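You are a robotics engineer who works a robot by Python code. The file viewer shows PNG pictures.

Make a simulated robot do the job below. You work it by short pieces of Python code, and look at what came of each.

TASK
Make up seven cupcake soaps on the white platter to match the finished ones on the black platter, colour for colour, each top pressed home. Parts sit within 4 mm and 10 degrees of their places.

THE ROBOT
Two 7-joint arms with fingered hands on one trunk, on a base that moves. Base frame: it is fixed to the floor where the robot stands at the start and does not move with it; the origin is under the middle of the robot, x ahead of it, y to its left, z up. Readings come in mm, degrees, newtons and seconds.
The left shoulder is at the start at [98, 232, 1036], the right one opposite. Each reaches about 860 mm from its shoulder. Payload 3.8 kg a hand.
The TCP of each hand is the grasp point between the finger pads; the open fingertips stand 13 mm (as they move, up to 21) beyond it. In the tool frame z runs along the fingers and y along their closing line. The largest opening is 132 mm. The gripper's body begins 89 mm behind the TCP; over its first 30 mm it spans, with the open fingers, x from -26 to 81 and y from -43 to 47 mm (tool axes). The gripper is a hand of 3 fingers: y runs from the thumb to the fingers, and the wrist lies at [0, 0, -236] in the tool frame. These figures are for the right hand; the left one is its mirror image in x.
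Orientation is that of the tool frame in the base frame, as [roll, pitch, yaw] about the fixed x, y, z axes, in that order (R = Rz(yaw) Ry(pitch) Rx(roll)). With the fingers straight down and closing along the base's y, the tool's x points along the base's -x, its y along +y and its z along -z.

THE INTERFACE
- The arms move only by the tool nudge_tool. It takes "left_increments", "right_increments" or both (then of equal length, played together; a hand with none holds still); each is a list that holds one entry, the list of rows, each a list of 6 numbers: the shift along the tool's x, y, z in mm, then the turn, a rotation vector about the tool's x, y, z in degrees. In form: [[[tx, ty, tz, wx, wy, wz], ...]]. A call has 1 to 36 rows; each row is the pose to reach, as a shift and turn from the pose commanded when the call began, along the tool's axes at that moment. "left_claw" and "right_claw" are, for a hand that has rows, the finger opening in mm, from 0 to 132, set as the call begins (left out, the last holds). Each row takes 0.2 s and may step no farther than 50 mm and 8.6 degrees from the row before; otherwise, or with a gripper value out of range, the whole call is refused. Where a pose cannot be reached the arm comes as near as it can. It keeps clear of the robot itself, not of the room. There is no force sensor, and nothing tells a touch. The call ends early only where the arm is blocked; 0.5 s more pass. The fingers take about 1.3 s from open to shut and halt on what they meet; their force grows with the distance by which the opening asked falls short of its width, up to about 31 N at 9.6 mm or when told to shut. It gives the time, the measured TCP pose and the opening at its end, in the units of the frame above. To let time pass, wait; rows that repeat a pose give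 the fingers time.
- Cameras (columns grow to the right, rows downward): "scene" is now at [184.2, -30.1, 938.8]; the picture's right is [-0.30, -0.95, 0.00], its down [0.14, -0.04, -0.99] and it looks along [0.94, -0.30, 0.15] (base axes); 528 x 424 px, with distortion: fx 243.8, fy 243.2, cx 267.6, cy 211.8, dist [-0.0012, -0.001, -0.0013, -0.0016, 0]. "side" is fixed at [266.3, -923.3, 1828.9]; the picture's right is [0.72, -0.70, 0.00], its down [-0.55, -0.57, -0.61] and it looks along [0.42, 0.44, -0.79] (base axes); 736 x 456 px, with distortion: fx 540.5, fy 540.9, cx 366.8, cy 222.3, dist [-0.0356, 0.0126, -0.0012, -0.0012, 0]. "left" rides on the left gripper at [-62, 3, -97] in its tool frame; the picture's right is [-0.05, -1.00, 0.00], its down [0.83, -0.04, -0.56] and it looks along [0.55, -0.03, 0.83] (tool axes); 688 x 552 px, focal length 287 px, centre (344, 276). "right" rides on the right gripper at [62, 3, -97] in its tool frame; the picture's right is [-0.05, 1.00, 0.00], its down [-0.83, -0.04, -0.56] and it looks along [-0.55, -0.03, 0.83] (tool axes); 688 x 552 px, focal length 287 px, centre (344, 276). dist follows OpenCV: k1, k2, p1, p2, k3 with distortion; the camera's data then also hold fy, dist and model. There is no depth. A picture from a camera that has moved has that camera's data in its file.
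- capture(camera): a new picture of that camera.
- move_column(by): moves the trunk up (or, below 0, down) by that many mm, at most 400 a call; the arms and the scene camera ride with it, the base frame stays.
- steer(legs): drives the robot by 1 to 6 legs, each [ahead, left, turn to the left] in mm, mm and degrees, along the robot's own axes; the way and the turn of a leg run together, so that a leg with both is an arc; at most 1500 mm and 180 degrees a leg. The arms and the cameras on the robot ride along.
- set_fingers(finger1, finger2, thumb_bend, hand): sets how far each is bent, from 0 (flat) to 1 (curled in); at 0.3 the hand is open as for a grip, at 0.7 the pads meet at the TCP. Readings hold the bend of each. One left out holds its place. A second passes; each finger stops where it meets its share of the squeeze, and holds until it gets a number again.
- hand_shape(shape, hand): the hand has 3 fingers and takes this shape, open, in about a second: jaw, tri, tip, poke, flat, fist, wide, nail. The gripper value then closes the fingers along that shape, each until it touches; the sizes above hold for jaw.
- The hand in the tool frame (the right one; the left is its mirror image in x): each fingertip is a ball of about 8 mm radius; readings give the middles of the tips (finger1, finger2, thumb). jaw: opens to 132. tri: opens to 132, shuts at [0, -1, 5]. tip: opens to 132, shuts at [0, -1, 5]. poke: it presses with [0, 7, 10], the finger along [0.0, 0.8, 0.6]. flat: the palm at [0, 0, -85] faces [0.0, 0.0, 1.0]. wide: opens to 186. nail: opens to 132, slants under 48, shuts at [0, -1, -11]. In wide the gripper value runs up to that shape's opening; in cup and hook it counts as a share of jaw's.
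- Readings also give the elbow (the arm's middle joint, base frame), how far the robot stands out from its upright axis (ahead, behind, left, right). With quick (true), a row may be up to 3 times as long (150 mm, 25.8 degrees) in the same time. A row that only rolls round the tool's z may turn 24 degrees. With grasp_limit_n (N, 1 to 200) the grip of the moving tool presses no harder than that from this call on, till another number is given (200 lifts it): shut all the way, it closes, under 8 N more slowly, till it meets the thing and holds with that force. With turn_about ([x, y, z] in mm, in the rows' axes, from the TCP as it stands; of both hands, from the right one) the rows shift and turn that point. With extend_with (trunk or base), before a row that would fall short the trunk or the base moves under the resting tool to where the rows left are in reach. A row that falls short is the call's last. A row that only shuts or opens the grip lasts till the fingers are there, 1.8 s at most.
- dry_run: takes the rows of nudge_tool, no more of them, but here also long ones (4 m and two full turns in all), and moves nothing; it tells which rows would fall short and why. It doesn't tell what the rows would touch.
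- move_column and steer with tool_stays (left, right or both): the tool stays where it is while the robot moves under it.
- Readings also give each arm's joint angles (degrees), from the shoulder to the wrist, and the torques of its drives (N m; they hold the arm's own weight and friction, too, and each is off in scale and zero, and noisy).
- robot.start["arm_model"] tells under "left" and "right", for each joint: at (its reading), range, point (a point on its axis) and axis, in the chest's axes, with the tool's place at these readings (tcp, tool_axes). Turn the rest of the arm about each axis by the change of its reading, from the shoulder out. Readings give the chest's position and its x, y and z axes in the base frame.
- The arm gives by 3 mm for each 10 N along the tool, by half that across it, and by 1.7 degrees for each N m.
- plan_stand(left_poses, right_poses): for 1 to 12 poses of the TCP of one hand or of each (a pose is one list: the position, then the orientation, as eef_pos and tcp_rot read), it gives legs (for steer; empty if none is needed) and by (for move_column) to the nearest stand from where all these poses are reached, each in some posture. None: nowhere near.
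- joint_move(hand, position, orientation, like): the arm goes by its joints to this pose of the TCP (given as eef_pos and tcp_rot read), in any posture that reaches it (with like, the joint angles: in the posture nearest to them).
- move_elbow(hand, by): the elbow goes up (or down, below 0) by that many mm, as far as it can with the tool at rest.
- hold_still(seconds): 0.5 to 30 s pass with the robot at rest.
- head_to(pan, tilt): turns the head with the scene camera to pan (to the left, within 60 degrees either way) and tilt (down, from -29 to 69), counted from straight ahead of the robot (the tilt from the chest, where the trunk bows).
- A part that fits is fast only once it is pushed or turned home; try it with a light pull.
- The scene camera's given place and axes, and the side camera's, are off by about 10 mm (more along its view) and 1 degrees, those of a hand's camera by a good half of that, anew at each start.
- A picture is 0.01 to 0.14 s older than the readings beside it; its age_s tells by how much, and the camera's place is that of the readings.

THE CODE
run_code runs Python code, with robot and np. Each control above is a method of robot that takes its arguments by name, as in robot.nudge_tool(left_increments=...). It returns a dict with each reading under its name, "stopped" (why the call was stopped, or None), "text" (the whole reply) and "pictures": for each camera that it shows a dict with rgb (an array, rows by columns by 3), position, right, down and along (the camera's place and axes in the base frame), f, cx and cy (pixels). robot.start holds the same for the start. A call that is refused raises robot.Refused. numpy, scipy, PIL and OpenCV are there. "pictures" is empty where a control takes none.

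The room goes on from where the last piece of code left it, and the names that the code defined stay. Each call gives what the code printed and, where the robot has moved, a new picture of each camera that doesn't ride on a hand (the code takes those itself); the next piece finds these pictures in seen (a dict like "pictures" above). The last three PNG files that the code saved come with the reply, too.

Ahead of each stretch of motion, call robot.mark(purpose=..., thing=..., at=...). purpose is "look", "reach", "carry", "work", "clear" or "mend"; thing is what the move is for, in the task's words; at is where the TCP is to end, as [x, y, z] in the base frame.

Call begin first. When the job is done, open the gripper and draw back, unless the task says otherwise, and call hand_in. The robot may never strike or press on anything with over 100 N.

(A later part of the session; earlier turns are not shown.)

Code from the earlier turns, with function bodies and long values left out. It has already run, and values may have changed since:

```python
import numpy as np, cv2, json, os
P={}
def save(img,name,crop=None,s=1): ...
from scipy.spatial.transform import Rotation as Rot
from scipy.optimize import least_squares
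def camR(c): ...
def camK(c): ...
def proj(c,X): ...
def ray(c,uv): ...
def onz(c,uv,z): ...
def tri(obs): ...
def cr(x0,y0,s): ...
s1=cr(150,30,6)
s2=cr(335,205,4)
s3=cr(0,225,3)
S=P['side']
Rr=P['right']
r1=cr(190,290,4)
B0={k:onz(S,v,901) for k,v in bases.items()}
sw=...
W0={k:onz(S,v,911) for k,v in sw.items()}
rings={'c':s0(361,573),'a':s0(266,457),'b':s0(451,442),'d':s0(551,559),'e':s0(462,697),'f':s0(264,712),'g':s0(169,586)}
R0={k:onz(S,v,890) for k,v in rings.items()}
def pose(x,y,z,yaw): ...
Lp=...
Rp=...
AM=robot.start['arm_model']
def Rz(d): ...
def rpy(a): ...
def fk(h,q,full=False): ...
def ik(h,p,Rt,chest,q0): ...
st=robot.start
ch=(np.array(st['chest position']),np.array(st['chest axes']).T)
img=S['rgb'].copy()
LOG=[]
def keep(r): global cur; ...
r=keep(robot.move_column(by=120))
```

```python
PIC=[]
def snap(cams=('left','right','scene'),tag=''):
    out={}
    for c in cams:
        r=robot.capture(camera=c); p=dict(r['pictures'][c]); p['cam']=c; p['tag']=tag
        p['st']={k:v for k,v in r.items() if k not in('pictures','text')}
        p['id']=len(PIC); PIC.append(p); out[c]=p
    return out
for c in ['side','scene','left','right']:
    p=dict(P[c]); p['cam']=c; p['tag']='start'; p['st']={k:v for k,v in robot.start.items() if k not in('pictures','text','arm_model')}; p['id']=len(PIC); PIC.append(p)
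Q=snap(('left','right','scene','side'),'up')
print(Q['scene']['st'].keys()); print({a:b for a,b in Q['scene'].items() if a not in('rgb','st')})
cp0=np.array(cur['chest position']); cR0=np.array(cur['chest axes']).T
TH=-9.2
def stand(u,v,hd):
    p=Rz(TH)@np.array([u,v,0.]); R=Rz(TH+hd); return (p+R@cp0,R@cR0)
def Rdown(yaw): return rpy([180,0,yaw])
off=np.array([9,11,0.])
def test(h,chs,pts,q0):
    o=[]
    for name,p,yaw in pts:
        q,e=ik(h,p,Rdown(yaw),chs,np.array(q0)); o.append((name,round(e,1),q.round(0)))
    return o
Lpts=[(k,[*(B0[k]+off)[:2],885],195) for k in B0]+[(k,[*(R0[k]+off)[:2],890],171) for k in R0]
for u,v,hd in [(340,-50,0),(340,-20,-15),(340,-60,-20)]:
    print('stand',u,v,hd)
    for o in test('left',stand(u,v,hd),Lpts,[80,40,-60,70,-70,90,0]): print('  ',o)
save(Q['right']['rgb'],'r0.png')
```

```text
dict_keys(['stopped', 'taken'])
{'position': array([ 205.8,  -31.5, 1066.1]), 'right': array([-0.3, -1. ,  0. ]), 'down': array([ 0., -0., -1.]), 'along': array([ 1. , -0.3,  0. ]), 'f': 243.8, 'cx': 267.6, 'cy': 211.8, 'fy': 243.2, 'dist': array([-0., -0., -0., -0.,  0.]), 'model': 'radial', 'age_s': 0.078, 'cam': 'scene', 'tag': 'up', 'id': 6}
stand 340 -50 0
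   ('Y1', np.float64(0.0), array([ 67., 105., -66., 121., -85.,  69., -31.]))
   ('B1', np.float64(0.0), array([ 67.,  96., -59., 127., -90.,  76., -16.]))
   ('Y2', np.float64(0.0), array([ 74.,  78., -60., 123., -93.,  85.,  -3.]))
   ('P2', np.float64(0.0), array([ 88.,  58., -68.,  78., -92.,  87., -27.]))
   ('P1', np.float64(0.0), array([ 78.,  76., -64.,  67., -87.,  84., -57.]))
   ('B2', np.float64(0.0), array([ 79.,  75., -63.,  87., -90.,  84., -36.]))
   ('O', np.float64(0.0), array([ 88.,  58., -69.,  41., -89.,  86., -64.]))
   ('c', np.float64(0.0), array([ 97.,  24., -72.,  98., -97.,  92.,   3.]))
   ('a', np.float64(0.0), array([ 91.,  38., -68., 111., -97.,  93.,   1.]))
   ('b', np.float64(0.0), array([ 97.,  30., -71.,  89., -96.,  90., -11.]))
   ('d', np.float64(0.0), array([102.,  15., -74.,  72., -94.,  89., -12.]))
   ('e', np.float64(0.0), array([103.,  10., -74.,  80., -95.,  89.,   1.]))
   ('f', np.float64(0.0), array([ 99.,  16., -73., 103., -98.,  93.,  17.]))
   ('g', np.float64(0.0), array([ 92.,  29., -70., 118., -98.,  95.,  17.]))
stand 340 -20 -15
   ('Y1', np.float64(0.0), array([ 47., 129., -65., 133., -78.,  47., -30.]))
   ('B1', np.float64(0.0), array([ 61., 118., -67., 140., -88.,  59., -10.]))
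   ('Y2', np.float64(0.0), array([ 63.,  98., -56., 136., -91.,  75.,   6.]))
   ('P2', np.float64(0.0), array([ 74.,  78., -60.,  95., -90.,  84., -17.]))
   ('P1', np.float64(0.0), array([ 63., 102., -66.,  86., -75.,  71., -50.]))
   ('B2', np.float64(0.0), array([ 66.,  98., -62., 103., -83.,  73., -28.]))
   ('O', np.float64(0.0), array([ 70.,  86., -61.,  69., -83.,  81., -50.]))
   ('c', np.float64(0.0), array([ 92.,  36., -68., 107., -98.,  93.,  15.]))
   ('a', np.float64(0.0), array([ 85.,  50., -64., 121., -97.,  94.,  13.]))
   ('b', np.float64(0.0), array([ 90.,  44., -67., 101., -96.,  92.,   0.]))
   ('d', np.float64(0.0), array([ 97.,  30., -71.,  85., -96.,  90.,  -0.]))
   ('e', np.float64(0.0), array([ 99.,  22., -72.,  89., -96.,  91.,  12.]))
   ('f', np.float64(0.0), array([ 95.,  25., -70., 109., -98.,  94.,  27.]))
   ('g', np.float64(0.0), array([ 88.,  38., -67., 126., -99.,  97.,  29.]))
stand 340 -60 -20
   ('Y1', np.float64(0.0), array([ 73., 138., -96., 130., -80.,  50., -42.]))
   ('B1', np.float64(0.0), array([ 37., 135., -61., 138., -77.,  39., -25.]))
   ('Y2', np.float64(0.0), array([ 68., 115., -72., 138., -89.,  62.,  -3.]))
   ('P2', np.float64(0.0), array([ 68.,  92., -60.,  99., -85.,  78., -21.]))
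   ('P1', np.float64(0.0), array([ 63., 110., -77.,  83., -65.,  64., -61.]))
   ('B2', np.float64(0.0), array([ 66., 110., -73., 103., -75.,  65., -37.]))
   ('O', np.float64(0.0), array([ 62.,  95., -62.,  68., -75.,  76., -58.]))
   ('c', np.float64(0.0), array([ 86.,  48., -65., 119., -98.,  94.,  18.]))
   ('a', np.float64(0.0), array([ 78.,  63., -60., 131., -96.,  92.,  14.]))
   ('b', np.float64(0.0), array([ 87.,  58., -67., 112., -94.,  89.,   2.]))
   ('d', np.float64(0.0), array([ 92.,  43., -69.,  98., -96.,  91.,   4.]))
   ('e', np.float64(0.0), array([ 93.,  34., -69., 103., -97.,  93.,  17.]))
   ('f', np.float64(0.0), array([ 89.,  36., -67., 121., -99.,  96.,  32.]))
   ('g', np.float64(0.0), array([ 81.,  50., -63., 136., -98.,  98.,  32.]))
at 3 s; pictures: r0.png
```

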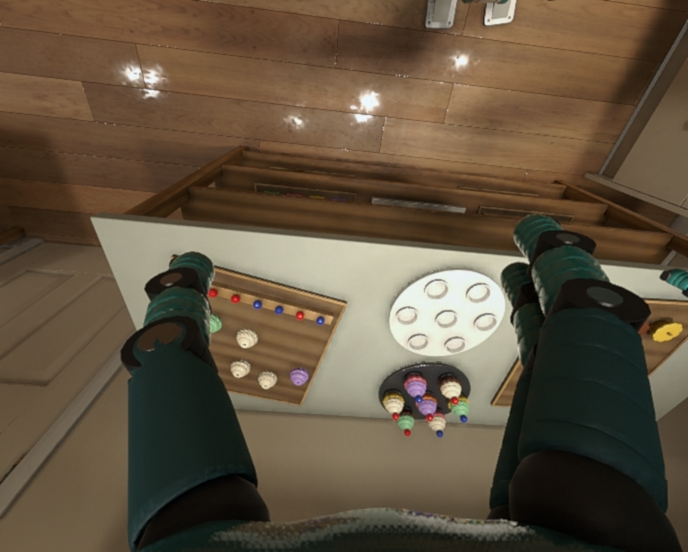

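```python
save(Q['left']['rgb'],'l0.png')
ber={'b1':s2(137,282),'b2':s2(171,353),'b3':s2(207,427),'b4':s2(245,505),'b5':s2(285,586),'b6':s2(326,671),'b7':s2(369,761)}
E0={k:onz(S,v,905) for k,v in ber.items()}
Rpts=[(k,[*(W0[k]+off)[:2],875],150) for k in ['V1','G2','V2','G1']]+[(k,[*(E0[k]+off)[:2],895],150) for k in ['b1','b7']]+[(k,[*(R0[k]+off)[:2],910],141) for k in 'abfg']
for u,v,hd in [(340,-330,0),(340,-380,0),(320,-400,10),(300,-400,20)]:
    print('stand',u,v,hd)
    for o in test('right',stand(u,v,hd),Rpts,[80,40,60,70,70,90,0]): print('  ',o)
for n,D in (('B',B0),('W',W0),('R',R0),('E',E0)):
    print({k:tuple((Rz(-TH)@(v+off))[:2].round(0).tolist()) for k,v in D.items()})
```

```text
stand 340 -330 0
   ('V1', np.float64(0.0), array([111., -18., 106.,  54.,  95.,  87.,  96.]))
   ('G2', np.float64(0.0), array([ 98.,  17.,  95.,  35., 104.,  90.,  79.]))
   ('V2', np.float64(0.0), array([100.,  -1.,  98.,  74., 102.,  93.,  58.]))
   ('G1', np.float64(0.0), array([115., -20., 115., 109.,  95.,  84.,  45.]))
   ('b1', np.float64(109.8), array([139., -20., 144.,  91.,  76.,  82.,  76.]))
   ('b7', np.float64(0.0), array([124., -20., 123., 131.,  94.,  81.,  25.]))
   ('a', np.float64(136.6), array([123., -20., 144.,   5.,  73.,  92., 161.]))
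   ('b', np.float64(73.0), array([121., -20., 144.,   5.,  66.,  87., 160.]))
   ('f', np.float64(161.1), array([121., -20., 144.,   5.,  68., 102., 161.]))
   ('g', np.float64(170.2), array([123., -20., 144.,   5.,  74.,  99., 162.]))
stand 340 -380 0
   ('V1', np.float64(0.0), array([110., -19., 100.,  46.,  99.,  88., 105.]))
   ('G2', np.float64(0.0), array([100.,   9.,  94.,  43., 104.,  91.,  80.]))
   ('V2', np.float64(0.0), array([101.,  -8.,  96.,  78., 103.,  94.,  62.]))
   ('G1', np.float64(0.0), array([130., -20., 135., 109.,  88.,  71.,  51.]))
   ('b1', np.float64(129.3), array([135., -20., 144.,  71.,  72.,  86.,  94.]))
   ('b7', np.float64(0.0), array([140., -20., 142., 132.,  91.,  67.,  32.]))
   ('a', np.float64(165.8), array([124., -20., 144.,   5.,  76.,  89., 161.]))
   ('b', np.float64(107.5), array([122., -20., 144.,   5.,  69.,  85., 160.]))
   ('f', np.float64(162.7), array([122., -20., 144.,   5.,  71., 100., 161.]))
   ('g', np.float64(186.8), array([125., -20., 144.,   5.,  77.,  97., 162.]))
stand 320 -400 10
   ('V1', np.float64(0.0), array([107., -15.,  99.,  55., 100.,  89., 102.]))
   ('G2', np.float64(0.0), array([ 97.,  12.,  96.,  55., 104.,  92.,  74.]))
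   ('V2', np.float64(0.0), array([ 96.,  -2.,  94.,  84., 106.,  97.,  60.]))
   ('G1', np.float64(0.0), array([119., -19., 121., 114.,  94.,  81.,  49.]))
   ('b1', np.float64(97.6), array([138., -20., 144.,  89.,  76.,  81.,  88.]))
   ('b7', np.float64(0.0), array([129., -20., 129., 137.,  94.,  77.,  31.]))
   ('a', np.float64(96.2), array([122., -20., 144.,   5.,  68.,  86., 169.]))
   ('b', np.float64(47.9), array([120., -20., 144.,   5.,  60.,  83., 169.]))
   ('f', np.float64(115.8), array([121., -20., 144.,   5.,  65.,  98., 169.]))
   ('g', np.float64(121.2), array([122., -20., 144.,   5.,  70.,  93., 169.]))
stand 300 -400 20
   ('V1', np.float64(0.0), array([104.,  -9.,  98.,  65., 101.,  91.,  96.]))
   ('G2', np.float64(0.0), array([ 95.,  21.,  99.,  61., 104.,  93.,  69.]))
   ('V2', np.float64(0.0), array([ 95.,   8.,  97.,  88., 105.,  97.,  55.]))
   ('G1', np.float64(0.0), array([104., -12., 105., 118., 101.,  93.,  45.]))
   ('b1', np.float64(53.5), array([141., -20., 144., 106.,  80.,  74.,  81.]))
   ('b7', np.float64(0.0), array([102., -16., 103., 141.,  99.,  99.,  27.]))
   ('a', np.float64(38.9), array([122., -20., 144.,  13.,  63.,  83., 169.]))
   ('b', np.float64(19.7), array([115., -17.,  98.,  11., 101.,  87., 169.]))
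   ('f', np.float64(107.8), array([122., -20., 144.,  14.,  61.,  96., 169.]))
   ('g', np.float64(76.5), array([121., -20., 144.,  10.,  64.,  91., 169.]))
{'Y1': (700.0, 363.0), 'B1': (703.0, 289.0), 'Y2': (738.0, 207.0), 'P2': (913.0, 204.0), 'P1': (886.0, 429.0), 'B2': (865.0, 318.0), 'O': (960.0, 387.0)}
{'V1': (956.0, -430.0), 'C1': (979.0, -510.0), 'C2': (943.0, -576.0), 'C3': (835.0, -551.0), 'G1': (797.0, -627.0), 'V2': (906.0, -700.0), 'G2': (984.0, -712.0)}
{'c': (729.0, -117.0), 'a': (728.0, -30.0), 'b': (804.0, -72.0), 'd': (804.0, -159.0), 'e': (730.0, -203.0), 'f': (655.0, -161.0), 'g': (654.0, -74.0)}
{'b1': (750.0, -389.0), 'b2': (741.0, -432.0), 'b3': (731.0, -475.0), 'b4': (721.0, -518.0), 'b5': (712.0, -561.0), 'b6': (702.0, -604.0), 'b7': (692.0, -647.0)}
at 3 s; pictures: l0.png
```

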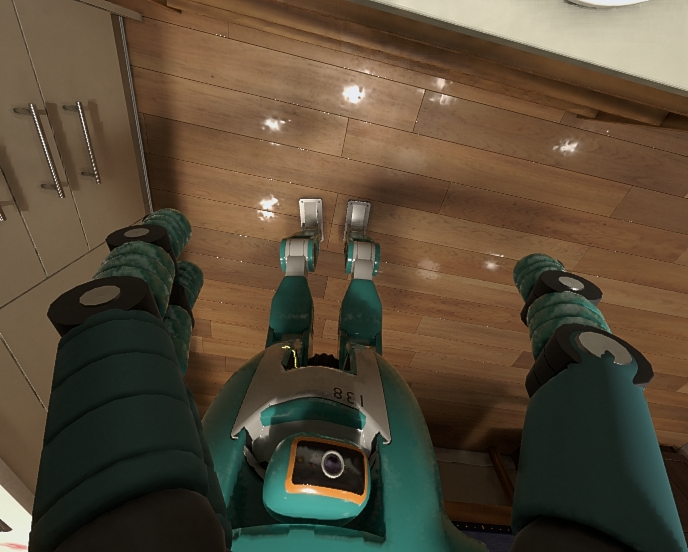

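```python
def show(h,stn,pts,q0=[85,45,-65,80,-90,88,0]):
    print('stand',stn)
    for o in test(h,stand(*stn),pts,q0): print('  ',o[0],float(o[1]),o[2])
show('left',(325,-10,0),Lpts)
for yaw in (171,231):
    Rpts=[(k,[*(W0[k]+off)[:2],875],yaw) for k in ['V1','C1','G2','V2','G1']]+[(k,[*(E0[k]+off)[:2],895],yaw) for k in ['b1','b7']]+[(k,[*(R0[k]+off)[:2],910],yaw) for k in 'abfg']
    for stn in [(345,-330,0),(330,-370,12)]: show('right',stn,Rpts)
```

```text
stand (325, -10, 0)
   Y1 0.0 [ 72.  99. -68. 122. -87.  72. -23.]
   B1 0.0 [ 74.  88. -63. 126. -91.  79.  -9.]
   Y2 0.0 [ 79.  71. -63. 120. -94.  87.   1.]
   P2 0.0 [ 89.  51. -66.  72. -95.  89. -26.]
   P1 0.0 [ 79.  72. -62.  68. -90.  86. -52.]
   B2 0.0 [ 81.  69. -63.  85. -92.  86. -32.]
   O 0.0 [ 89.  53. -66.  40. -93.  87. -61.]
   c 0.0 [102.  18. -74.  87. -95.  89.   0.]
   a 0.0 [ 94.  32. -70. 103. -97.  92.   0.]
   b 0.0 [ 99.  22. -71.  78. -97.  91. -14.]
   d 0.0 [104.   6. -71.  57. -96.  89. -18.]
   e 0.0 [106.   2. -74.  65. -94.  88.  -5.]
   f 0.0 [107.  11. -78.  92. -92.  85.  13.]
   g 0.0 [100.  25. -76. 109. -95.  89.  15.]
stand (345, -330, 0)
   V1 0.0 [ 96.  33. -70.  56. -96.  88. 133.]
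   C1 0.0 [  89.   36.  -55.   52. -107.   94.  121.]
   G2 0.0 [  84.   49.  -49.   39. -108.   92.   95.]
   V2 0.0 [  72.   64.  -47.   75. -101.   93.  114.]
   G1 0.0 [ 68.  74. -51. 109. -96.  89. 139.]
   b1 0.0 [ 134.   41. -122.  112.  -68.   48.  169.]
   b7 0.0 [ 74.  96. -65. 132. -89.  76. 146.]
   a 9.8 [125. -20. -90.  29. -67.  81. 162.]
   b 11.9 [120. -20. -90.  14. -69.  84. 147.]
   f 0.0 [ 153.    1. -119.   90.  -31.   43.  169.]
   g 0.0 [ 148.  -11. -114.   65.  -32.   57.  169.]
stand (330, -370, 12)
   V1 0.0 [  82.   41.  -50.   67. -109.   97.  140.]
   C1 0.0 [  76.   44.  -37.   65. -117.  102.  128.]
   G2 0.0 [ 74.  68. -53.  60. -96.  89. 109.]
   V2 0.0 [ 59.  78. -41.  87. -95.  89. 123.]
   G1 0.0 [ 68.  90. -60. 118. -91.  78. 148.]
   b1 0.0 [ 143.   41. -138.  116.  -57.   36.  169.]
   b7 0.0 [ 75. 108. -72. 140. -89.  68. 154.]
   a 7.1 [120. -20. -90.  13. -69.  85. 158.]
   b 10.7 [117. -14. -95.  11. -66.  85. 149.]
   f 0.0 [ 152.    4. -127.   89.  -24.   42.  169.]
   g 0.0 [ 145.   -8. -123.   62.  -25.   57.  169.]
stand (345, -330, 0)
   V1 0.0 [ 94.  32. -67.  56. -98.  89.  73.]
   C1 0.0 [ 92.  38. -64.  52. -99.  89.  62.]
   G2 0.0 [ 89.  51. -65.  39. -94.  87.  36.]
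   V2 0.0 [ 78.  67. -58.  75. -95.  88.  55.]
   G1 0.0 [ 70.  75. -54. 109. -95.  87.  79.]
   b1 0.0 [ 88.  44. -65. 112. -97.  95. 115.]
   b7 0.0 [ 52.  90. -38. 131. -91.  85.  86.]
   a 9.9 [125. -20. -90.  29. -67.  81. 102.]
   b 11.9 [120. -20. -90.  14. -69.  84.  87.]
   f 0.0 [118.   9. -85.  91. -81.  77. 134.]
   g 0.0 [118.  -7. -79.  66. -84.  83. 126.]
stand (330, -370, 12)
   V1 0.0 [  85.   43.  -55.   67. -105.   94.   81.]
   C1 0.0 [  82.   50.  -53.   65. -103.   93.   71.]
   G2 0.0 [ 77.  69. -58.  60. -93.  87.  49.]
   V2 0.0 [ 59.  78. -41.  87. -95.  89.  63.]
   G1 0.0 [ 67.  90. -59. 118. -91.  78.  88.]
   b1 0.0 [ 83.  51. -61. 116. -98.  96. 123.]
   b7 0.0 [ 75. 108. -72. 140. -89.  68.  94.]
   a 7.1 [120. -20. -90.  13. -69.  85.  98.]
   b 10.7 [117. -14. -90.  11. -71.  85.  89.]
   f 0.0 [106.  14. -75.  89. -91.  89. 139.]
   g 0.0 [121.  -1. -88.  63. -75.  78. 128.]
at 3 s; pictures: none, as the robot has not moved
```

```python
robot.mark(purpose='reach',thing='cupcake bases',at=[746,-161,1106])
r=keep(robot.steer(legs=[[323,-36,-9.2]])); print(r['text'])
robot.mark(purpose='look',thing='white platter',at=r['left_eef_pos'])
r=keep(robot.head_to(pan=-15,tilt=35))
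def snap(cams=('left','right','scene'),tag=''):
    out={}
    for c in cams:
        r=robot.capture(camera=c); p=dict(r['pictures'][c]); p['cam']=c; p['tag']=tag
        p['st']=LOG[-1]; p['id']=len(PIC); PIC.append(p); out[c]=p
    return out
for p in PIC[4:]: p['st']=LOG[0]
Q=snap(('left','right','scene','side'),'stand1')
save(Q['left']['rgb'],'l0.png'); save(Q['right']['rgb'],'r0.png')
print([(p['id'],p['cam'],p['tag']) for p in PIC])
```

```text
STOPPED: stopped in leg 1: the robot was blocked (the scanner: something stands in the base's way); the commanded pose is now the measured one
time_s: 9.5
left_eef_pos: [726.6, -154.7, 1106.4]
left_tcp_rot: [179.9, 0.1, 171.2]
left_opening: 132.0
left_shape: jaw
left_bend: [0.3, 0.3, 0.3]
left_fingertips: [[-12.1, 73.6, 4.8], [12.4, 74.0, 5.3], [-0.6, -75.4, 3.8]]
left_joint angles: [118.3, 33.4, -62.5, 85.2, -75.6, 105.2, -8.8]
left_joint torques: [17.11, 4.44, 5.99, -0.56, 0.0, -0.02, -0.03]
left_elbow: [697.4, 130.0, 1258.9]
right_eef_pos: [550.5, -536.8, 1244.8]
right_tcp_rot: [179.8, 0.1, 171.1]
right_opening: 131.8
right_shape: jaw
right_bend: [0.3, 0.3, 0.3]
right_fingertips: [[11.8, 74.0, 4.2], [-12.3, 74.5, 5.7], [-0.1, -74.8, 3.6]]
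right_joint angles: [137.4, 14.1, 77.2, 96.6, 54.6, 115.4, -5.7]
right_joint torques: [11.94, 1.23, -4.32, -2.14, -0.03, 0.02, 0.01]
right_elbow: [592.2, -280.0, 1338.5]
trunk travel left (down, up): [-445.0, 36.0]
robot x, y, heading: [299.2, -53.9, -9.0]
stands out: [526.0, 280.0, 317.0, 520.0]
chest position: [308.9, -59.5, 1150.7]
chest axes: [[0.949, -0.1493, -0.2777], [0.1554, 0.9878, 0.0], [0.2743, -0.0432, 0.9607]]
head pan, tilt: [-17.5, 0.0]
stopped in leg 1: the robot was blocked (the scanner: something stands in the base's way); the commanded pose is now the measured one
[(0, 'side', 'start'), (1, 'scene', 'start'), (2, 'left', 'start'), (3, 'right', 'start'), (4, 'left', 'up'), (5, 'right', 'up'), (6, 'scene', 'up'), (7, 'side', 'up'), (8, 'left', 'stand1'), (9, 'right', 'stand1'), (10, 'scene', 'stand1'), (11, 'side', 'stand1')]
at 11 s; pictures: scene, side, l0.png, r0.png
```

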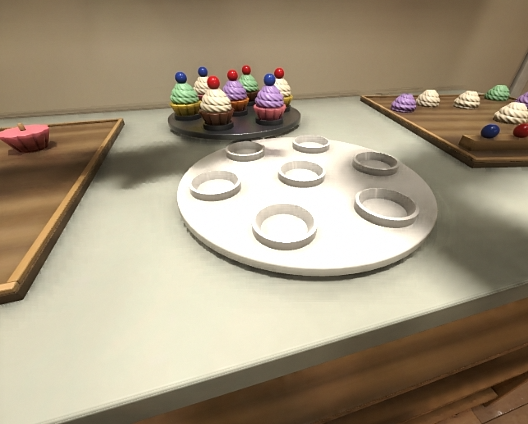

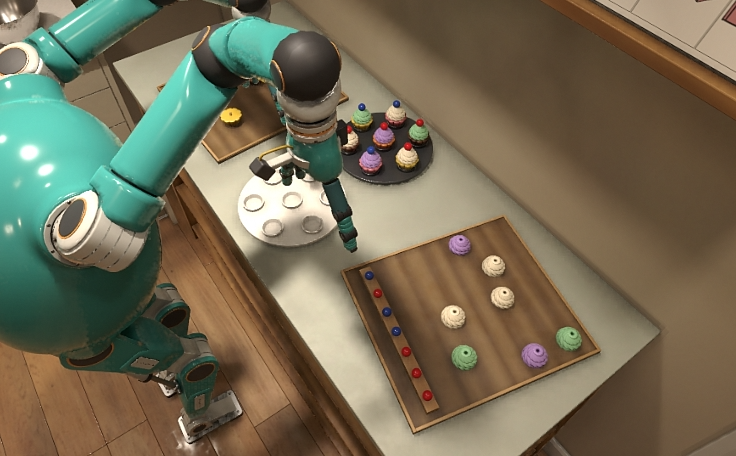

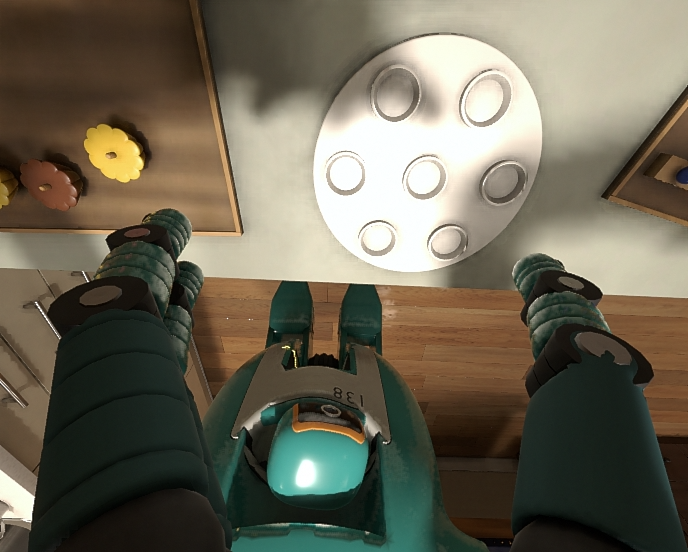

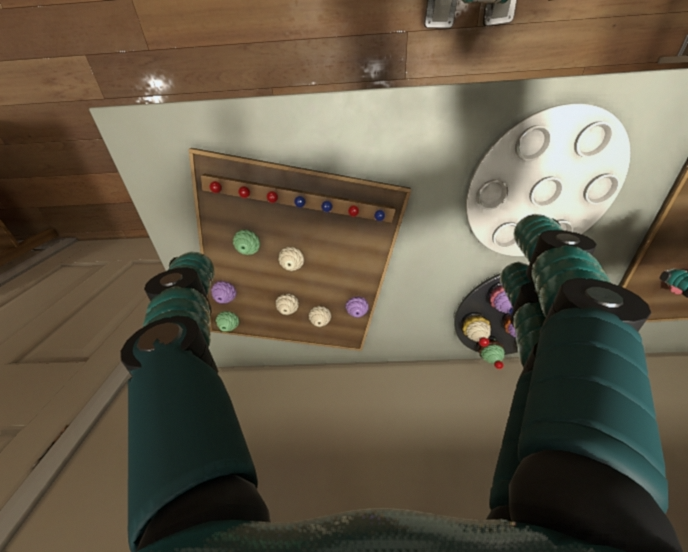

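```python
save(PIC[8]['rgb'],'a.png',(305,25,555,280),4)
save(PIC[10]['rgb'],'b.png',(160,55,310,140),8)
save(PIC[8]['rgb'],'c.png',(0,110,160,220),7)
```

```text
at 11 s; pictures: a.png, b.png, c.png
```

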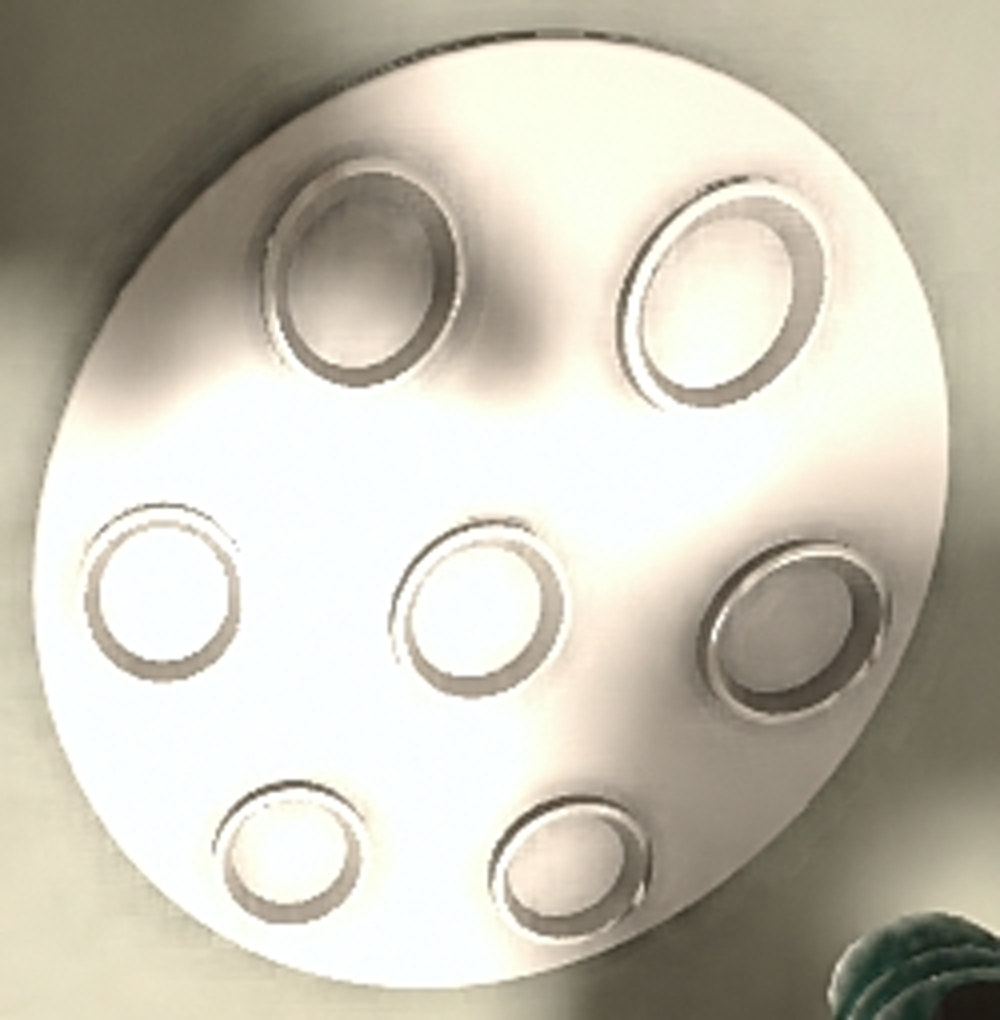

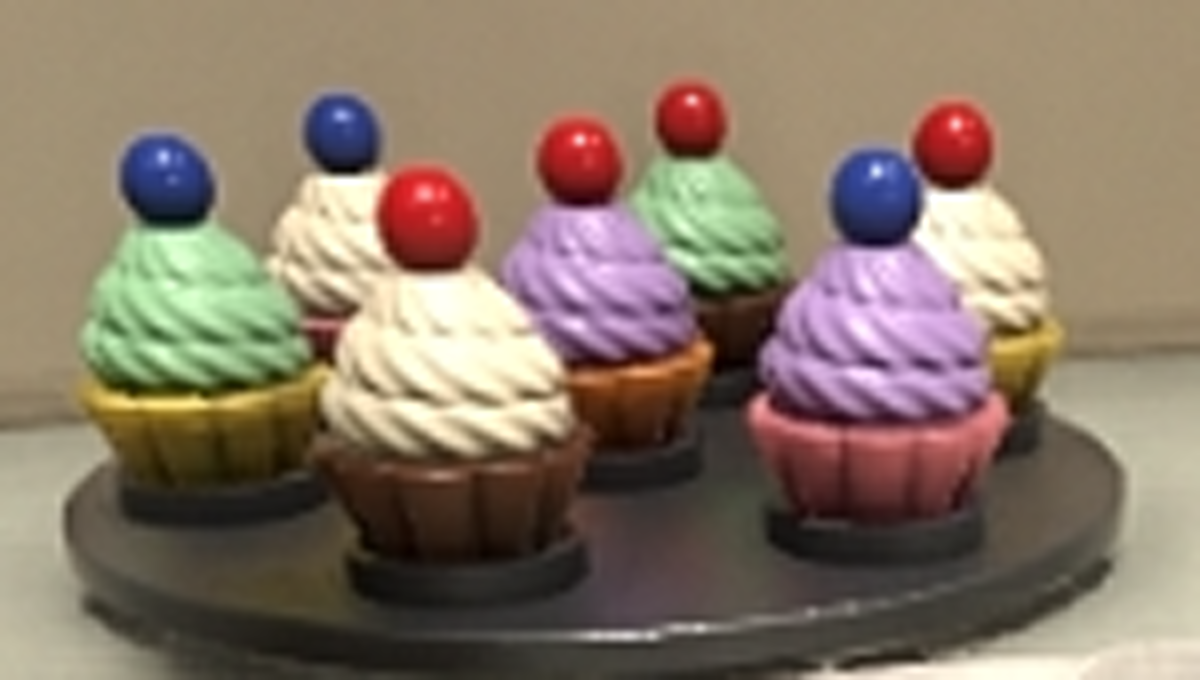

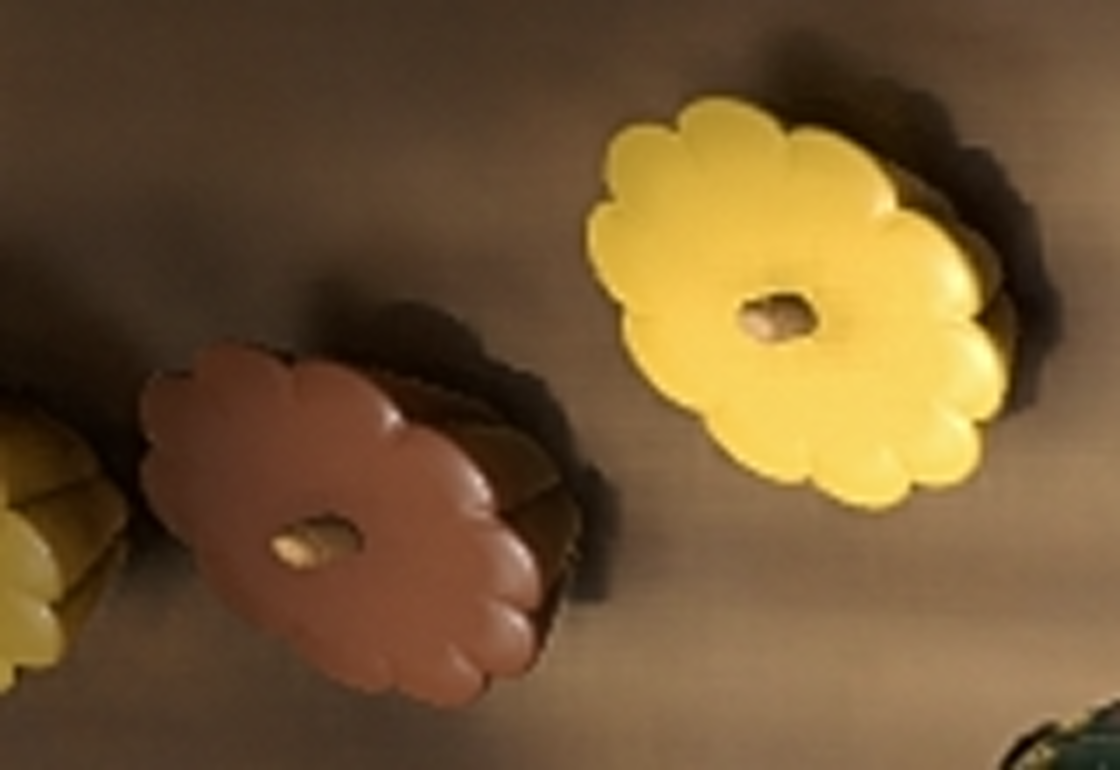

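```python
from scipy import ndimage as ndi
CAL={c:np.zeros(6) for c in ['left','right','scene','side']}   # shift (cam axes, mm), rotvec (deg)
DP={}
def cc(p,cal=None,dp=None):
    cal=CAL[p['cam']] if cal is None else cal
    dp=DP.get(p['id'],np.zeros(6)) if dp is None else dp
    if '_R' not in p: p['_R']=camR(p)
    R=p['_R']; e=cal+dp
    R2=Rot.from_rotvec(np.radians(e[3:])).as_matrix().T@R
    o={k:p[k] for k in('f','cx','cy','fy','dist','rgb') if k in p}
    o.update(position=p['position']+R.T@e[:3],right=R2[0],down=R2[1],along=R2[2],R=R2); return o
_camR=camR
def camR(c): return c['R'] if 'R' in c else _camR(c)
def rays(c,uv):
    p=cv2.undistortPoints(np.array(uv,float).reshape(-1,1,2),camK(c),np.array(c.get('dist',np.zeros(5)),float)).reshape(-1,2)
    d=np.c_[p,np.ones(len(p))]@camR(c); return d/np.linalg.norm(d,axis=1)[:,None]
def blobs(img,col):
    f=img.astype(float)+4; r,g,b=f[...,0],f[...,1],f[...,2]
    m=((r>2.6*g)&(r>2.4*b)&(r>60)&(np.abs(g-b)<0.14*r)) if col=='r' else ((b>1.45*r)&(b>1.3*g)&(b>35))
    m=ndi.binary_fill_holes(ndi.binary_closing(m)); L,n=ndi.label(m); o=[]
    for i in range(1,n+1):
        ys,xs=np.nonzero(L==i)
        if len(xs)>=8: o.append((round(xs.mean(),1),round(ys.mean(),1),len(xs)))
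    return o
for i in (0,3,5,9,10,6,1):
    print(i,PIC[i]['cam'],'R',[tuple(map(float,b)) for b in blobs(PIC[i]['rgb'],'r')],'B',[tuple(map(float,b)) for b in blobs(PIC[i]['rgb'],'b')])
save(PIC[9]['rgb'],'a.png',(180,140,420,360),5)
save(PIC[10]['rgb'],'b.png',(170,130,445,285),5)
save(PIC[9]['rgb'],'c.png',(450,95,640,380),4)
```

```text
0 side R [(419.5, 122.4, 31.0), (383.8, 125.5, 44.0), (347.7, 128.9, 42.0), (407.8, 145.9, 44.0), (377.5, 292.6, 54.0), (405.9, 351.0, 67.0), (416.1, 372.6, 72.0), (426.9, 395.1, 76.0)] B [(396.0, 103.3, 32.0), (361.5, 106.5, 32.0), (370.4, 149.4, 48.0), (368.9, 274.9, 43.0), (386.4, 311.3, 49.0), (395.9, 330.7, 54.0)]
3 right R [(214.6, 342.8, 53.0), (291.2, 360.3, 67.0), (472.7, 452.5, 33.0), (403.1, 467.5, 27.0), (442.4, 468.5, 29.0), (416.5, 482.5, 22.0)] B [(240.1, 349.0, 66.0), (266.0, 354.9, 64.0), (315.5, 366.1, 59.0), (430.7, 451.9, 67.0), (482.2, 470.6, 46.0), (453.5, 484.7, 35.0)]
5 right R [(212.4, 292.7, 52.0), (235.1, 298.6, 50.0), (299.5, 315.0, 42.0), (453.9, 400.1, 26.0), (395.1, 415.7, 21.0), (429.2, 416.4, 18.0), (407.0, 432.2, 21.0)] B [(257.1, 304.3, 43.0), (278.5, 310.0, 38.0), (320.0, 320.6, 37.0), (418.2, 398.8, 38.0), (463.4, 418.6, 30.0), (439.1, 433.3, 24.0)]
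9 right R [(215.1, 186.7, 91.0), (243.8, 191.6, 91.0), (271.8, 196.4, 82.0), (353.1, 210.6, 76.0), (483.7, 342.0, 70.0), (498.5, 364.5, 40.0)] B [(299.3, 201.4, 72.0), (326.3, 206.2, 64.0), (379.3, 215.1, 64.0)]
10 scene R [(245.7, 69.3, 47.0), (278.8, 72.6, 69.0), (232.0, 74.8, 76.0), (212.9, 81.8, 108.0), (521.3, 129.7, 115.0)] B [(202.3, 70.8, 57.0), (180.4, 76.7, 84.0), (269.2, 79.3, 99.0), (490.8, 130.0, 133.0)]
6 scene R [(272.3, 244.3, 9.0), (290.5, 247.0, 12.0), (264.3, 248.0, 13.0), (254.2, 252.6, 17.0), (421.6, 280.3, 41.0), (481.7, 281.2, 44.0), (501.8, 281.2, 48.0), (522.2, 281.7, 46.0)] B [(248.0, 245.1, 8.0), (237.0, 248.6, 15.0), (283.3, 251.2, 19.0), (402.1, 279.7, 31.0), (441.6, 280.4, 38.0), (461.6, 280.5, 39.0)]
1 scene R [(252.7, 244.0, 13.0), (262.5, 244.1, 11.0), (288.4, 244.1, 9.0), (417.4, 262.8, 34.0), (476.6, 262.5, 35.0), (496.5, 262.4, 42.0), (516.7, 262.5, 43.0), (155.9, 267.8, 21.0)] B [(281.2, 244.1, 16.0), (236.2, 244.1, 12.0), (397.8, 262.2, 28.0), (437.0, 262.1, 28.0), (456.6, 262.2, 33.0)]
at 11 s; pictures: a.png, b.png, c.png
```

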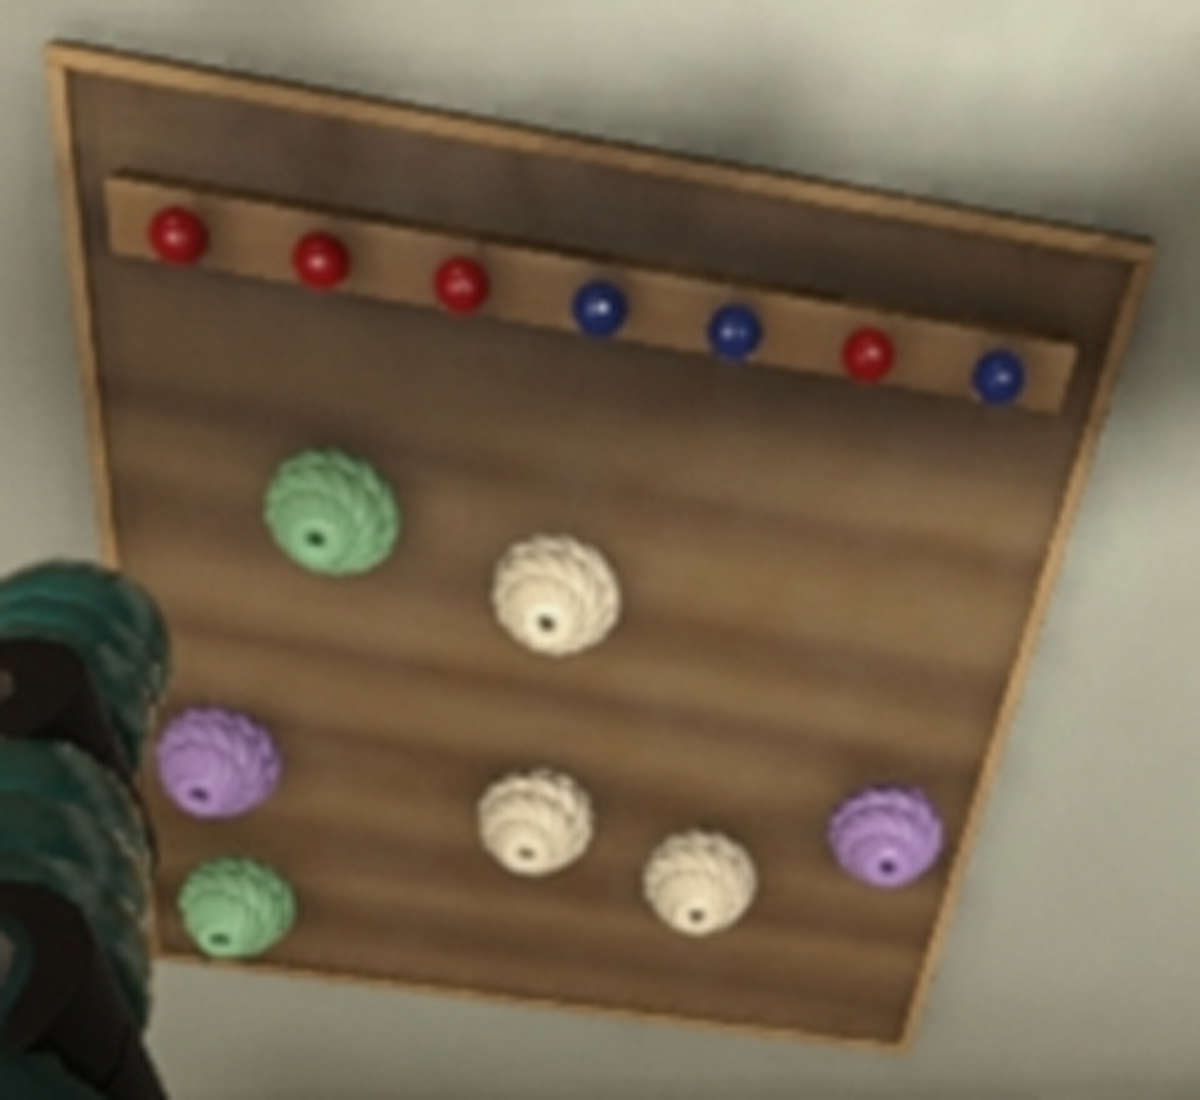

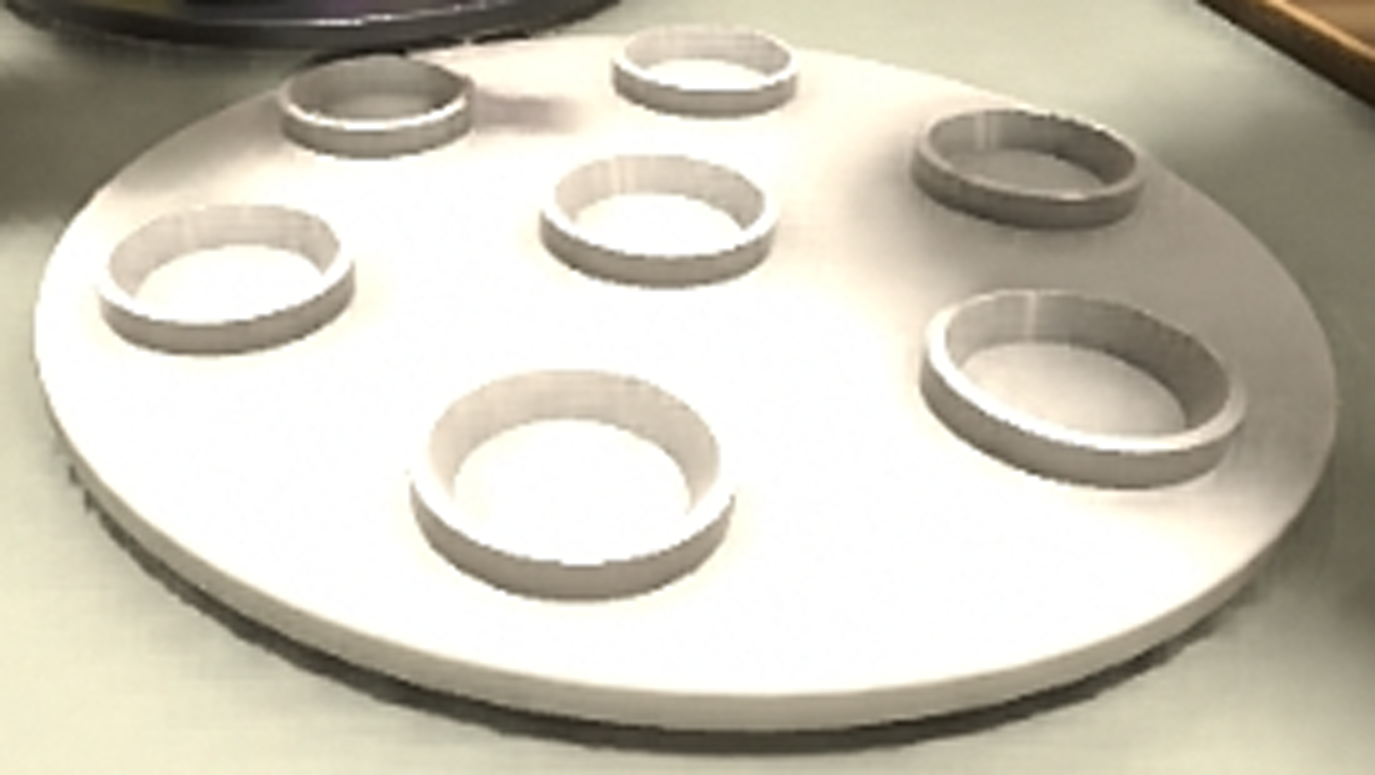

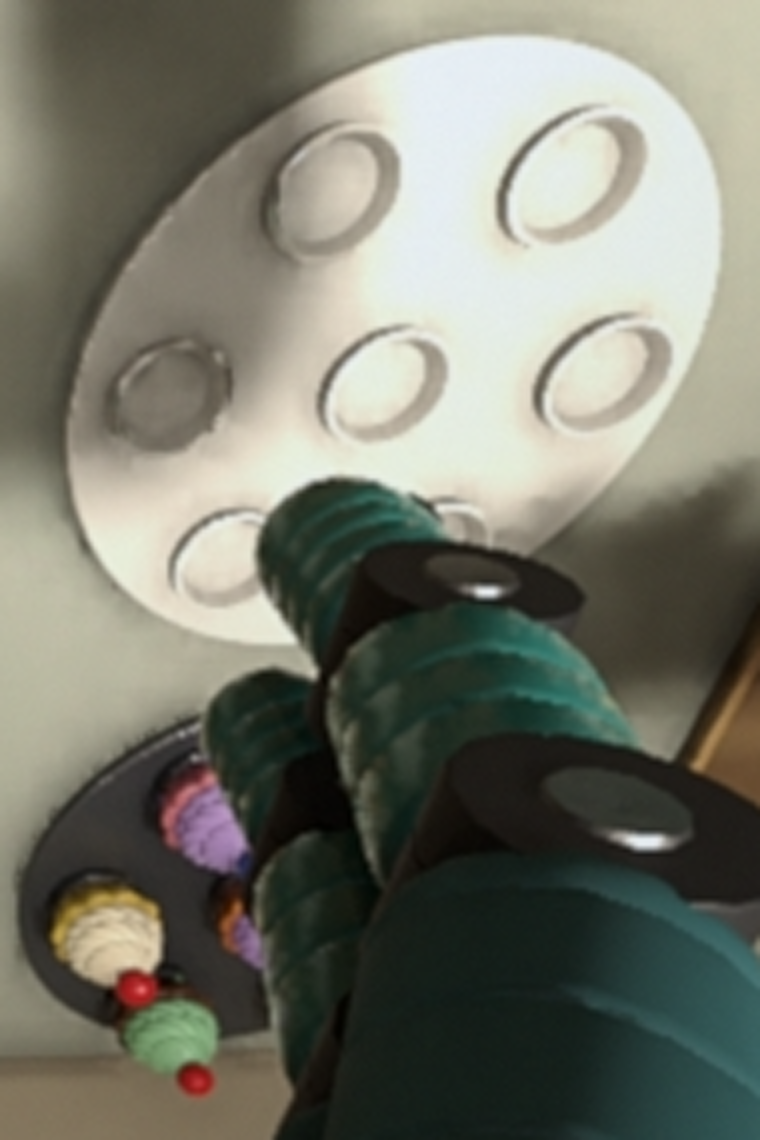

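```python
OBS=[]
def add(i,name,uv,sig=0.5): OBS.append((i,name,np.array(uv,float),sig))
def addm(i,d,f=None,sig=0.5,pre=''):
    for k,v in d.items(): add(i,pre+k,f(*v) if f else v,sig)
addm(0,{'E2':(377.5,292.6),'E5':(405.9,351.0),'E6':(416.1,372.6),'E7':(426.9,395.1),'E1':(368.9,274.9),'E3':(386.4,311.3),'E4':(395.9,330.7),
 'Kd':(419.5,122.4),'Kc':(383.8,125.5),'Kg':(347.7,128.9),'Ke':(407.8,145.9),'Kb':(396.0,103.3),'Ka':(361.5,106.5),'Kf':(370.4,149.4)},sig=.4)
addm(3,{'E5':(214.6,342.8),'E2':(291.2,360.3),'E4':(240.1,349.0),'E3':(266,354.9),'E1':(315.5,366.1),'Kg':(472.7,452.7),'Ke':(403.1,467.9),'Kc':(442.6,468.9),'Kd':(416.5,483),'Kf':(430.7,451.9),'Ka':(482.2,470.6),'Kb':(453.5,484.7)})
addm(5,{'E6':(212.4,292.7),'E5':(235.1,298.6),'E2':(299.5,315.0),'E4':(257.1,304.3),'E3':(278.5,310),'E1':(320,320.6),'Kg':(453.9,400.4),'Ke':(395.1,416),'Kc':(429.2,416.8),'Kd':(407,432.5),'Kf':(418.2,398.8),'Ka':(463.4,418.6),'Kb':(439.1,433.3)})
addm(9,{'E7':(215.1,186.7),'E6':(243.8,191.6),'E5':(271.8,196.4),'E2':(353.1,210.6),'E4':(299.3,201.4),'E3':(326.3,206.2),'E1':(379.3,215.1),'Ke':(483.7,342),'Kd':(498.5,364.5)},sig=.4)
addm(10,{'Kd':(245.7,69.3),'Ke':(278.8,72.6),'Kc':(232,74.8),'Kg':(212.9,81.8),'Kb':(202.3,70.8),'Ka':(180.4,76.7),'Kf':(269.2,79.3),'E1':(490.2,130.2)})
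addm(6,{'Kd':(272.3,244.3),'Ke':(290.5,247),'Kc':(264.3,248),'Kg':(254.2,252.6),'Kb':(248,245.1),'Ka':(237,248.6),'Kf':(283.3,251.2),'E2':(421.6,280.3),'E5':(481.7,281.2),'E6':(501.8,281.2),'E7':(522.2,281.7),'E1':(402.1,279.7),'E3':(441.6,280.4),'E4':(461.6,280.5)})
addm(1,{'Kg':(252.7,244),'Kc':(262.5,244.1),'Ke':(288.4,244.1),'Kf':(281.2,244.1),'Ka':(236.2,244.1),'E2':(417.4,262.6),'E5':(476.6,262.4),'E6':(496.5,262.3),'E7':(516.7,262.3),'E1':(397.8,262.4),'E3':(437,262.3),'E4':(456.6,262.3)})
addm(0,sw,pre='W',sig=.4); addm(0,rings,pre='R')
addm(9,{'G1':(315,538),'C3':(546,623),'V2':(198,794),'G2':(219,939),'C2':(526,853),'C1':(696,915),'V1':(887,866)},cr(180,140,5),pre='W',sig=.4)
addm(8,{'b':(365,278),'d':(731,299),'a':(163,601),'c':(484,617),'e':(797,633),'g':(292,861),'f':(573,872)},cr(305,25,4),pre='R',sig=.7)
addm(10,{'b':(377,88),'d':(706,54),'c':(659,199),'a':(226,254),'e':(1029,151),'g':(574,452),'f':(1088,360)},cr(170,130,5),pre='R',sig=1)
addm(9,{'f':(339,193),'g':(579,177),'c':(388,388),'a':(607,376),'e':(171,399)},cr(450,95,4),pre='R',sig=.8)
addm(3,{'f':(1061,168),'c':(1103,293),'e':(916,281),'d':(966,390),'b':(1137,402)},r1,pre='R',sig=.8)
addm(8,{'Y2':(757,320),'B1':(291,549)},cr(0,110,7),pre='G')
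addm(0,{'Y1':(249,338),'B1':(322,424),'Y2':(483,497),'P2':(845,348),'P1':(556,122),'B2':(624,256),'O':(738,111)},s1,pre='G')
addm(1,{'Y1':(90,119),'B1':(231,119),'Y2':(398,113),'P2':(481,100),'P1':(183,103)},s3,pre='G',sig=.7)
add(0,'Z1',s1(413,786)); add(8,'Z1',(242,234.5),1); add(1,'Z1',s3(537,178),1)
add(0,'Z2',s2(24,263)); add(8,'Z2',(602,196),1); add(9,'Z2',cr(180,140,5)(1153,245),.7); add(3,'Z2',r1(632,220),.7)
PT={}
def BA(verbose=True,fixed=()):
    names=sorted({o[1] for o in OBS}); pics=sorted({o[0] for o in OBS}); cams=list(CAL)
    for n in names:
        if n not in PT:
            ob=[(cc(PIC[o[0]]),o[2]) for o in OBS if o[1]==n]
            PT[n]=tri(ob)[0] if len(ob)>1 else onz(*ob[0],890)
    groups=sorted({n[0] for n in names})
    x0=np.r_[np.concatenate([CAL[c] for c in cams]),np.concatenate([DP.get(i,np.zeros(6)) for i in pics]),np.concatenate([PT[n] for n in names])]
    ni={n:i for i,n in enumerate(names)}; byp={i:[o for o in OBS if o[0]==i] for i in pics}
    arr={i:(np.array([ni[o[1]] for o in byp[i]]),np.array([o[2] for o in byp[i]]),np.array([o[3] for o in byp[i]])) for i in pics}
    gi={g:[ni[n] for n in names if n[0]==g] for g in groups}
    def un(x): return x[:24].reshape(4,6),x[24:24+6*len(pics)].reshape(-1,6),x[24+6*len(pics):].reshape(-1,3)
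    def f(x):
        ca,dp,pt=un(x); r=[]
        for j,i in enumerate(pics):
            c=cc(PIC[i],ca[cams.index(PIC[i]['cam'])],dp[j]); a,uv,sg=arr[i]
            r.append(((proj(c,pt[a])-uv)/sg[:,None]).ravel())
        for j,i in enumerate(pics): r.append(dp[j]/(np.array([.01]*3+[.001]*3) if PIC[i]['cam']=='side' else np.array([SP]*3+[SR]*3)*(2 if PIC[i]['cam']=='scene' else 1)))
        for j,c in enumerate(cams): r.append(ca[j]/(np.array([4,4,4,.5,.5,.5]) if c in('left','right') else np.array([7,7,12,.8,.8,.8])))
        for g in groups:
            if g!='Z': z=pt[gi[g],2]; r.append((z-z.mean())/0.15)
        r.append(np.array(EXTRA(dict(zip(cams,ca)),dict(zip(names,pt)))))
        return np.concatenate(r)
    s=least_squares(f,x0,loss='soft_l1',f_scale=2,x_scale='jac'); ca,dp,pt=un(s.x)
    for j,c in enumerate(cams): CAL[c]=ca[j]
    for j,i in enumerate(pics): DP[i]=dp[j]
    for n in names: PT[n]=pt[ni[n]]
    sd=np.sqrt(np.diag(np.linalg.pinv(s.jac.T@s.jac))); sc,_,sp=un(sd)
    if verbose:
        for j,c in enumerate(cams): print(c,np.array2string(ca[j],precision=2),'+-',np.array2string(sc[j],precision=2))
        for i in pics:
            a,uv,sg=arr[i]; e=proj(cc(PIC[i]),pt[a])-uv; n=np.linalg.norm(e,axis=1)
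            print(i,PIC[i]['cam'],'rms %.2f'%np.sqrt((n**2).mean()),'worst',names[a[n.argmax()]],'%.1f'%n.max(),'dp',np.array2string(DP[i],precision=2))
    return dict(zip(names,sp))
SP,SR=0.4,0.08
EXTRA=lambda ca,pt:[]
sd=BA()
for n in sorted(PT): print(n,PT[n],sd[n])
```

```text
left [-2.86 -1.79  3.13  0.2   0.01  0.03] +- [3.11 2.8  2.67 0.4  0.25 0.22]
right [-4.57  0.3  -5.83 -0.03 -0.37 -0.19] +- [2.86 2.05 2.5  0.13 0.15 0.15]
scene [-2.53  7.58 12.58 -0.49 -0.05  0.3 ] +- [3.25 1.87 2.4  0.17 0.19 0.14]
side [-3.24 -1.79 -1.25 -0.26  0.22 -0.02] +- [3.63 4.17 4.19 0.19 0.16 0.17]
0 side rms 0.23 worst Z2 0.6 dp [-0. -0. -0. -0.  0. -0.]
1 scene rms 0.32 worst Z1 0.9 dp [ 0.03  0.1   0.03 -0.11 -0.02 -0.03]
3 right rms 0.49 worst E5 1.0 dp [-0.07 -0.06 -0.15  0.    0.    0.02]
5 right rms 0.21 worst Ka 0.4 dp [ 0.02  0.07  0.09 -0.01 -0.01 -0.01]
6 scene rms 0.21 worst E4 0.3 dp [-0.07  0.03  0.09  0.02 -0.02  0.03]
8 left rms 0.39 worst Z2 0.9 dp [-0.03 -0.02  0.03  0.    0.    0.  ]
9 right rms 0.35 worst Rf 1.0 dp [ 0.01 -0.01  0.01  0.   -0.   -0.01]
10 scene rms 0.37 worst Rf 0.8 dp [ 0.01 -0.04 -0.07  0.07  0.04  0.01]
E1 [ 674.8 -511.5  889.8] [2.4 2.7 2.1]
E2 [ 658.  -553.   889.8] [2.4 2.7 2.1]
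E3 [ 641.4 -594.7  889.8] [2.4 2.7 2.1]
E4 [ 624.6 -636.1  889.8] [2.3 2.7 2.1]
E5 [ 607.7 -677.1  889.8] [2.3 2.7 2.1]
E6 [ 591.  -718.7  889.8] [2.3 2.7 2.1]
E7 [ 574.3 -760.1  889.8] [2.4 2.8 2.1]
GB1 [732.8 164.4 900.4] [3.2 3.8 2.1]
GB2 [898.  167.  900.4] [3.9 4.5 2.1]
GO [1004.2  217.9  900.4] [4.3 4.9 2.1]
GP1 [936.8 272.4 900.4] [4.2 4.5 2.1]
GP2 [928.8  45.9 900.4] [3.7 3.8 2.1]
GY1 [742.7 237.4 900.4] [3.7 4.1 2.1]
GY2 [755.9  77.7 900.4] [3.  3.5 2.1]
Ka [ 983.4 -170.8  936.6] [3.4 3.2 2.3]
Kb [1053.7 -222.3  936.6] [3.5 3.3 2.3]
Kc [ 973.7 -257.8  936.6] [3.2 3.1 2.3]
Kd [1044.3 -309.4  936.6] [3.4 3.2 2.3]
Ke [ 965.3 -345.1  936.6] [3.1 3.1 2.3]
Kf [ 894.2 -293.1  936.6] [3.  3.  2.3]
Kg [ 903.3 -206.4  936.6] [3.1 3.1 2.3]
Ra [ 708.1 -152.7  878.9] [2.7 3.  2.1]
Rb [ 777.  -207.4  878.9] [2.7 3.  2.1]
Rc [ 694.7 -239.3  878.9] [2.6 2.9 2.1]
Rd [ 763.6 -294.1  878.9] [2.7 2.9 2.1]
Re [ 681.5 -325.4  878.9] [2.5 2.9 2.1]
Rf [ 613.1 -271.1  878.9] [2.4 2.9 2.1]
Rg [ 626.3 -184.2  878.9] [2.5 2.9 2.1]
WC1 [ 883.6 -670.4  896.2] [3.  3.  2.5]
WC2 [ 836.7 -730.4  896.2] [2.8 3.  2.5]
WC3 [ 732.4 -688.   896.2] [2.6 2.9 2.5]
WG1 [ 682.3 -757.3  896.2] [2.5 2.9 2.5]
WG2 [ 856.  -874.5  896.2] [3.  3.2 2.5]
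WV1 [ 873.5 -586.5  896.2] [2.9 3.  2.5]
WV2 [ 780.4 -848.9  896.2] [2.8 3.1 2.5]
Z1 [647.2 -15.  870.3] [2.9 3.3 2.3]
Z2 [ 649.6 -452.2  864.9] [2.5 2.9 2.4]
at 11 s; pictures: none, as the robot has not moved
```

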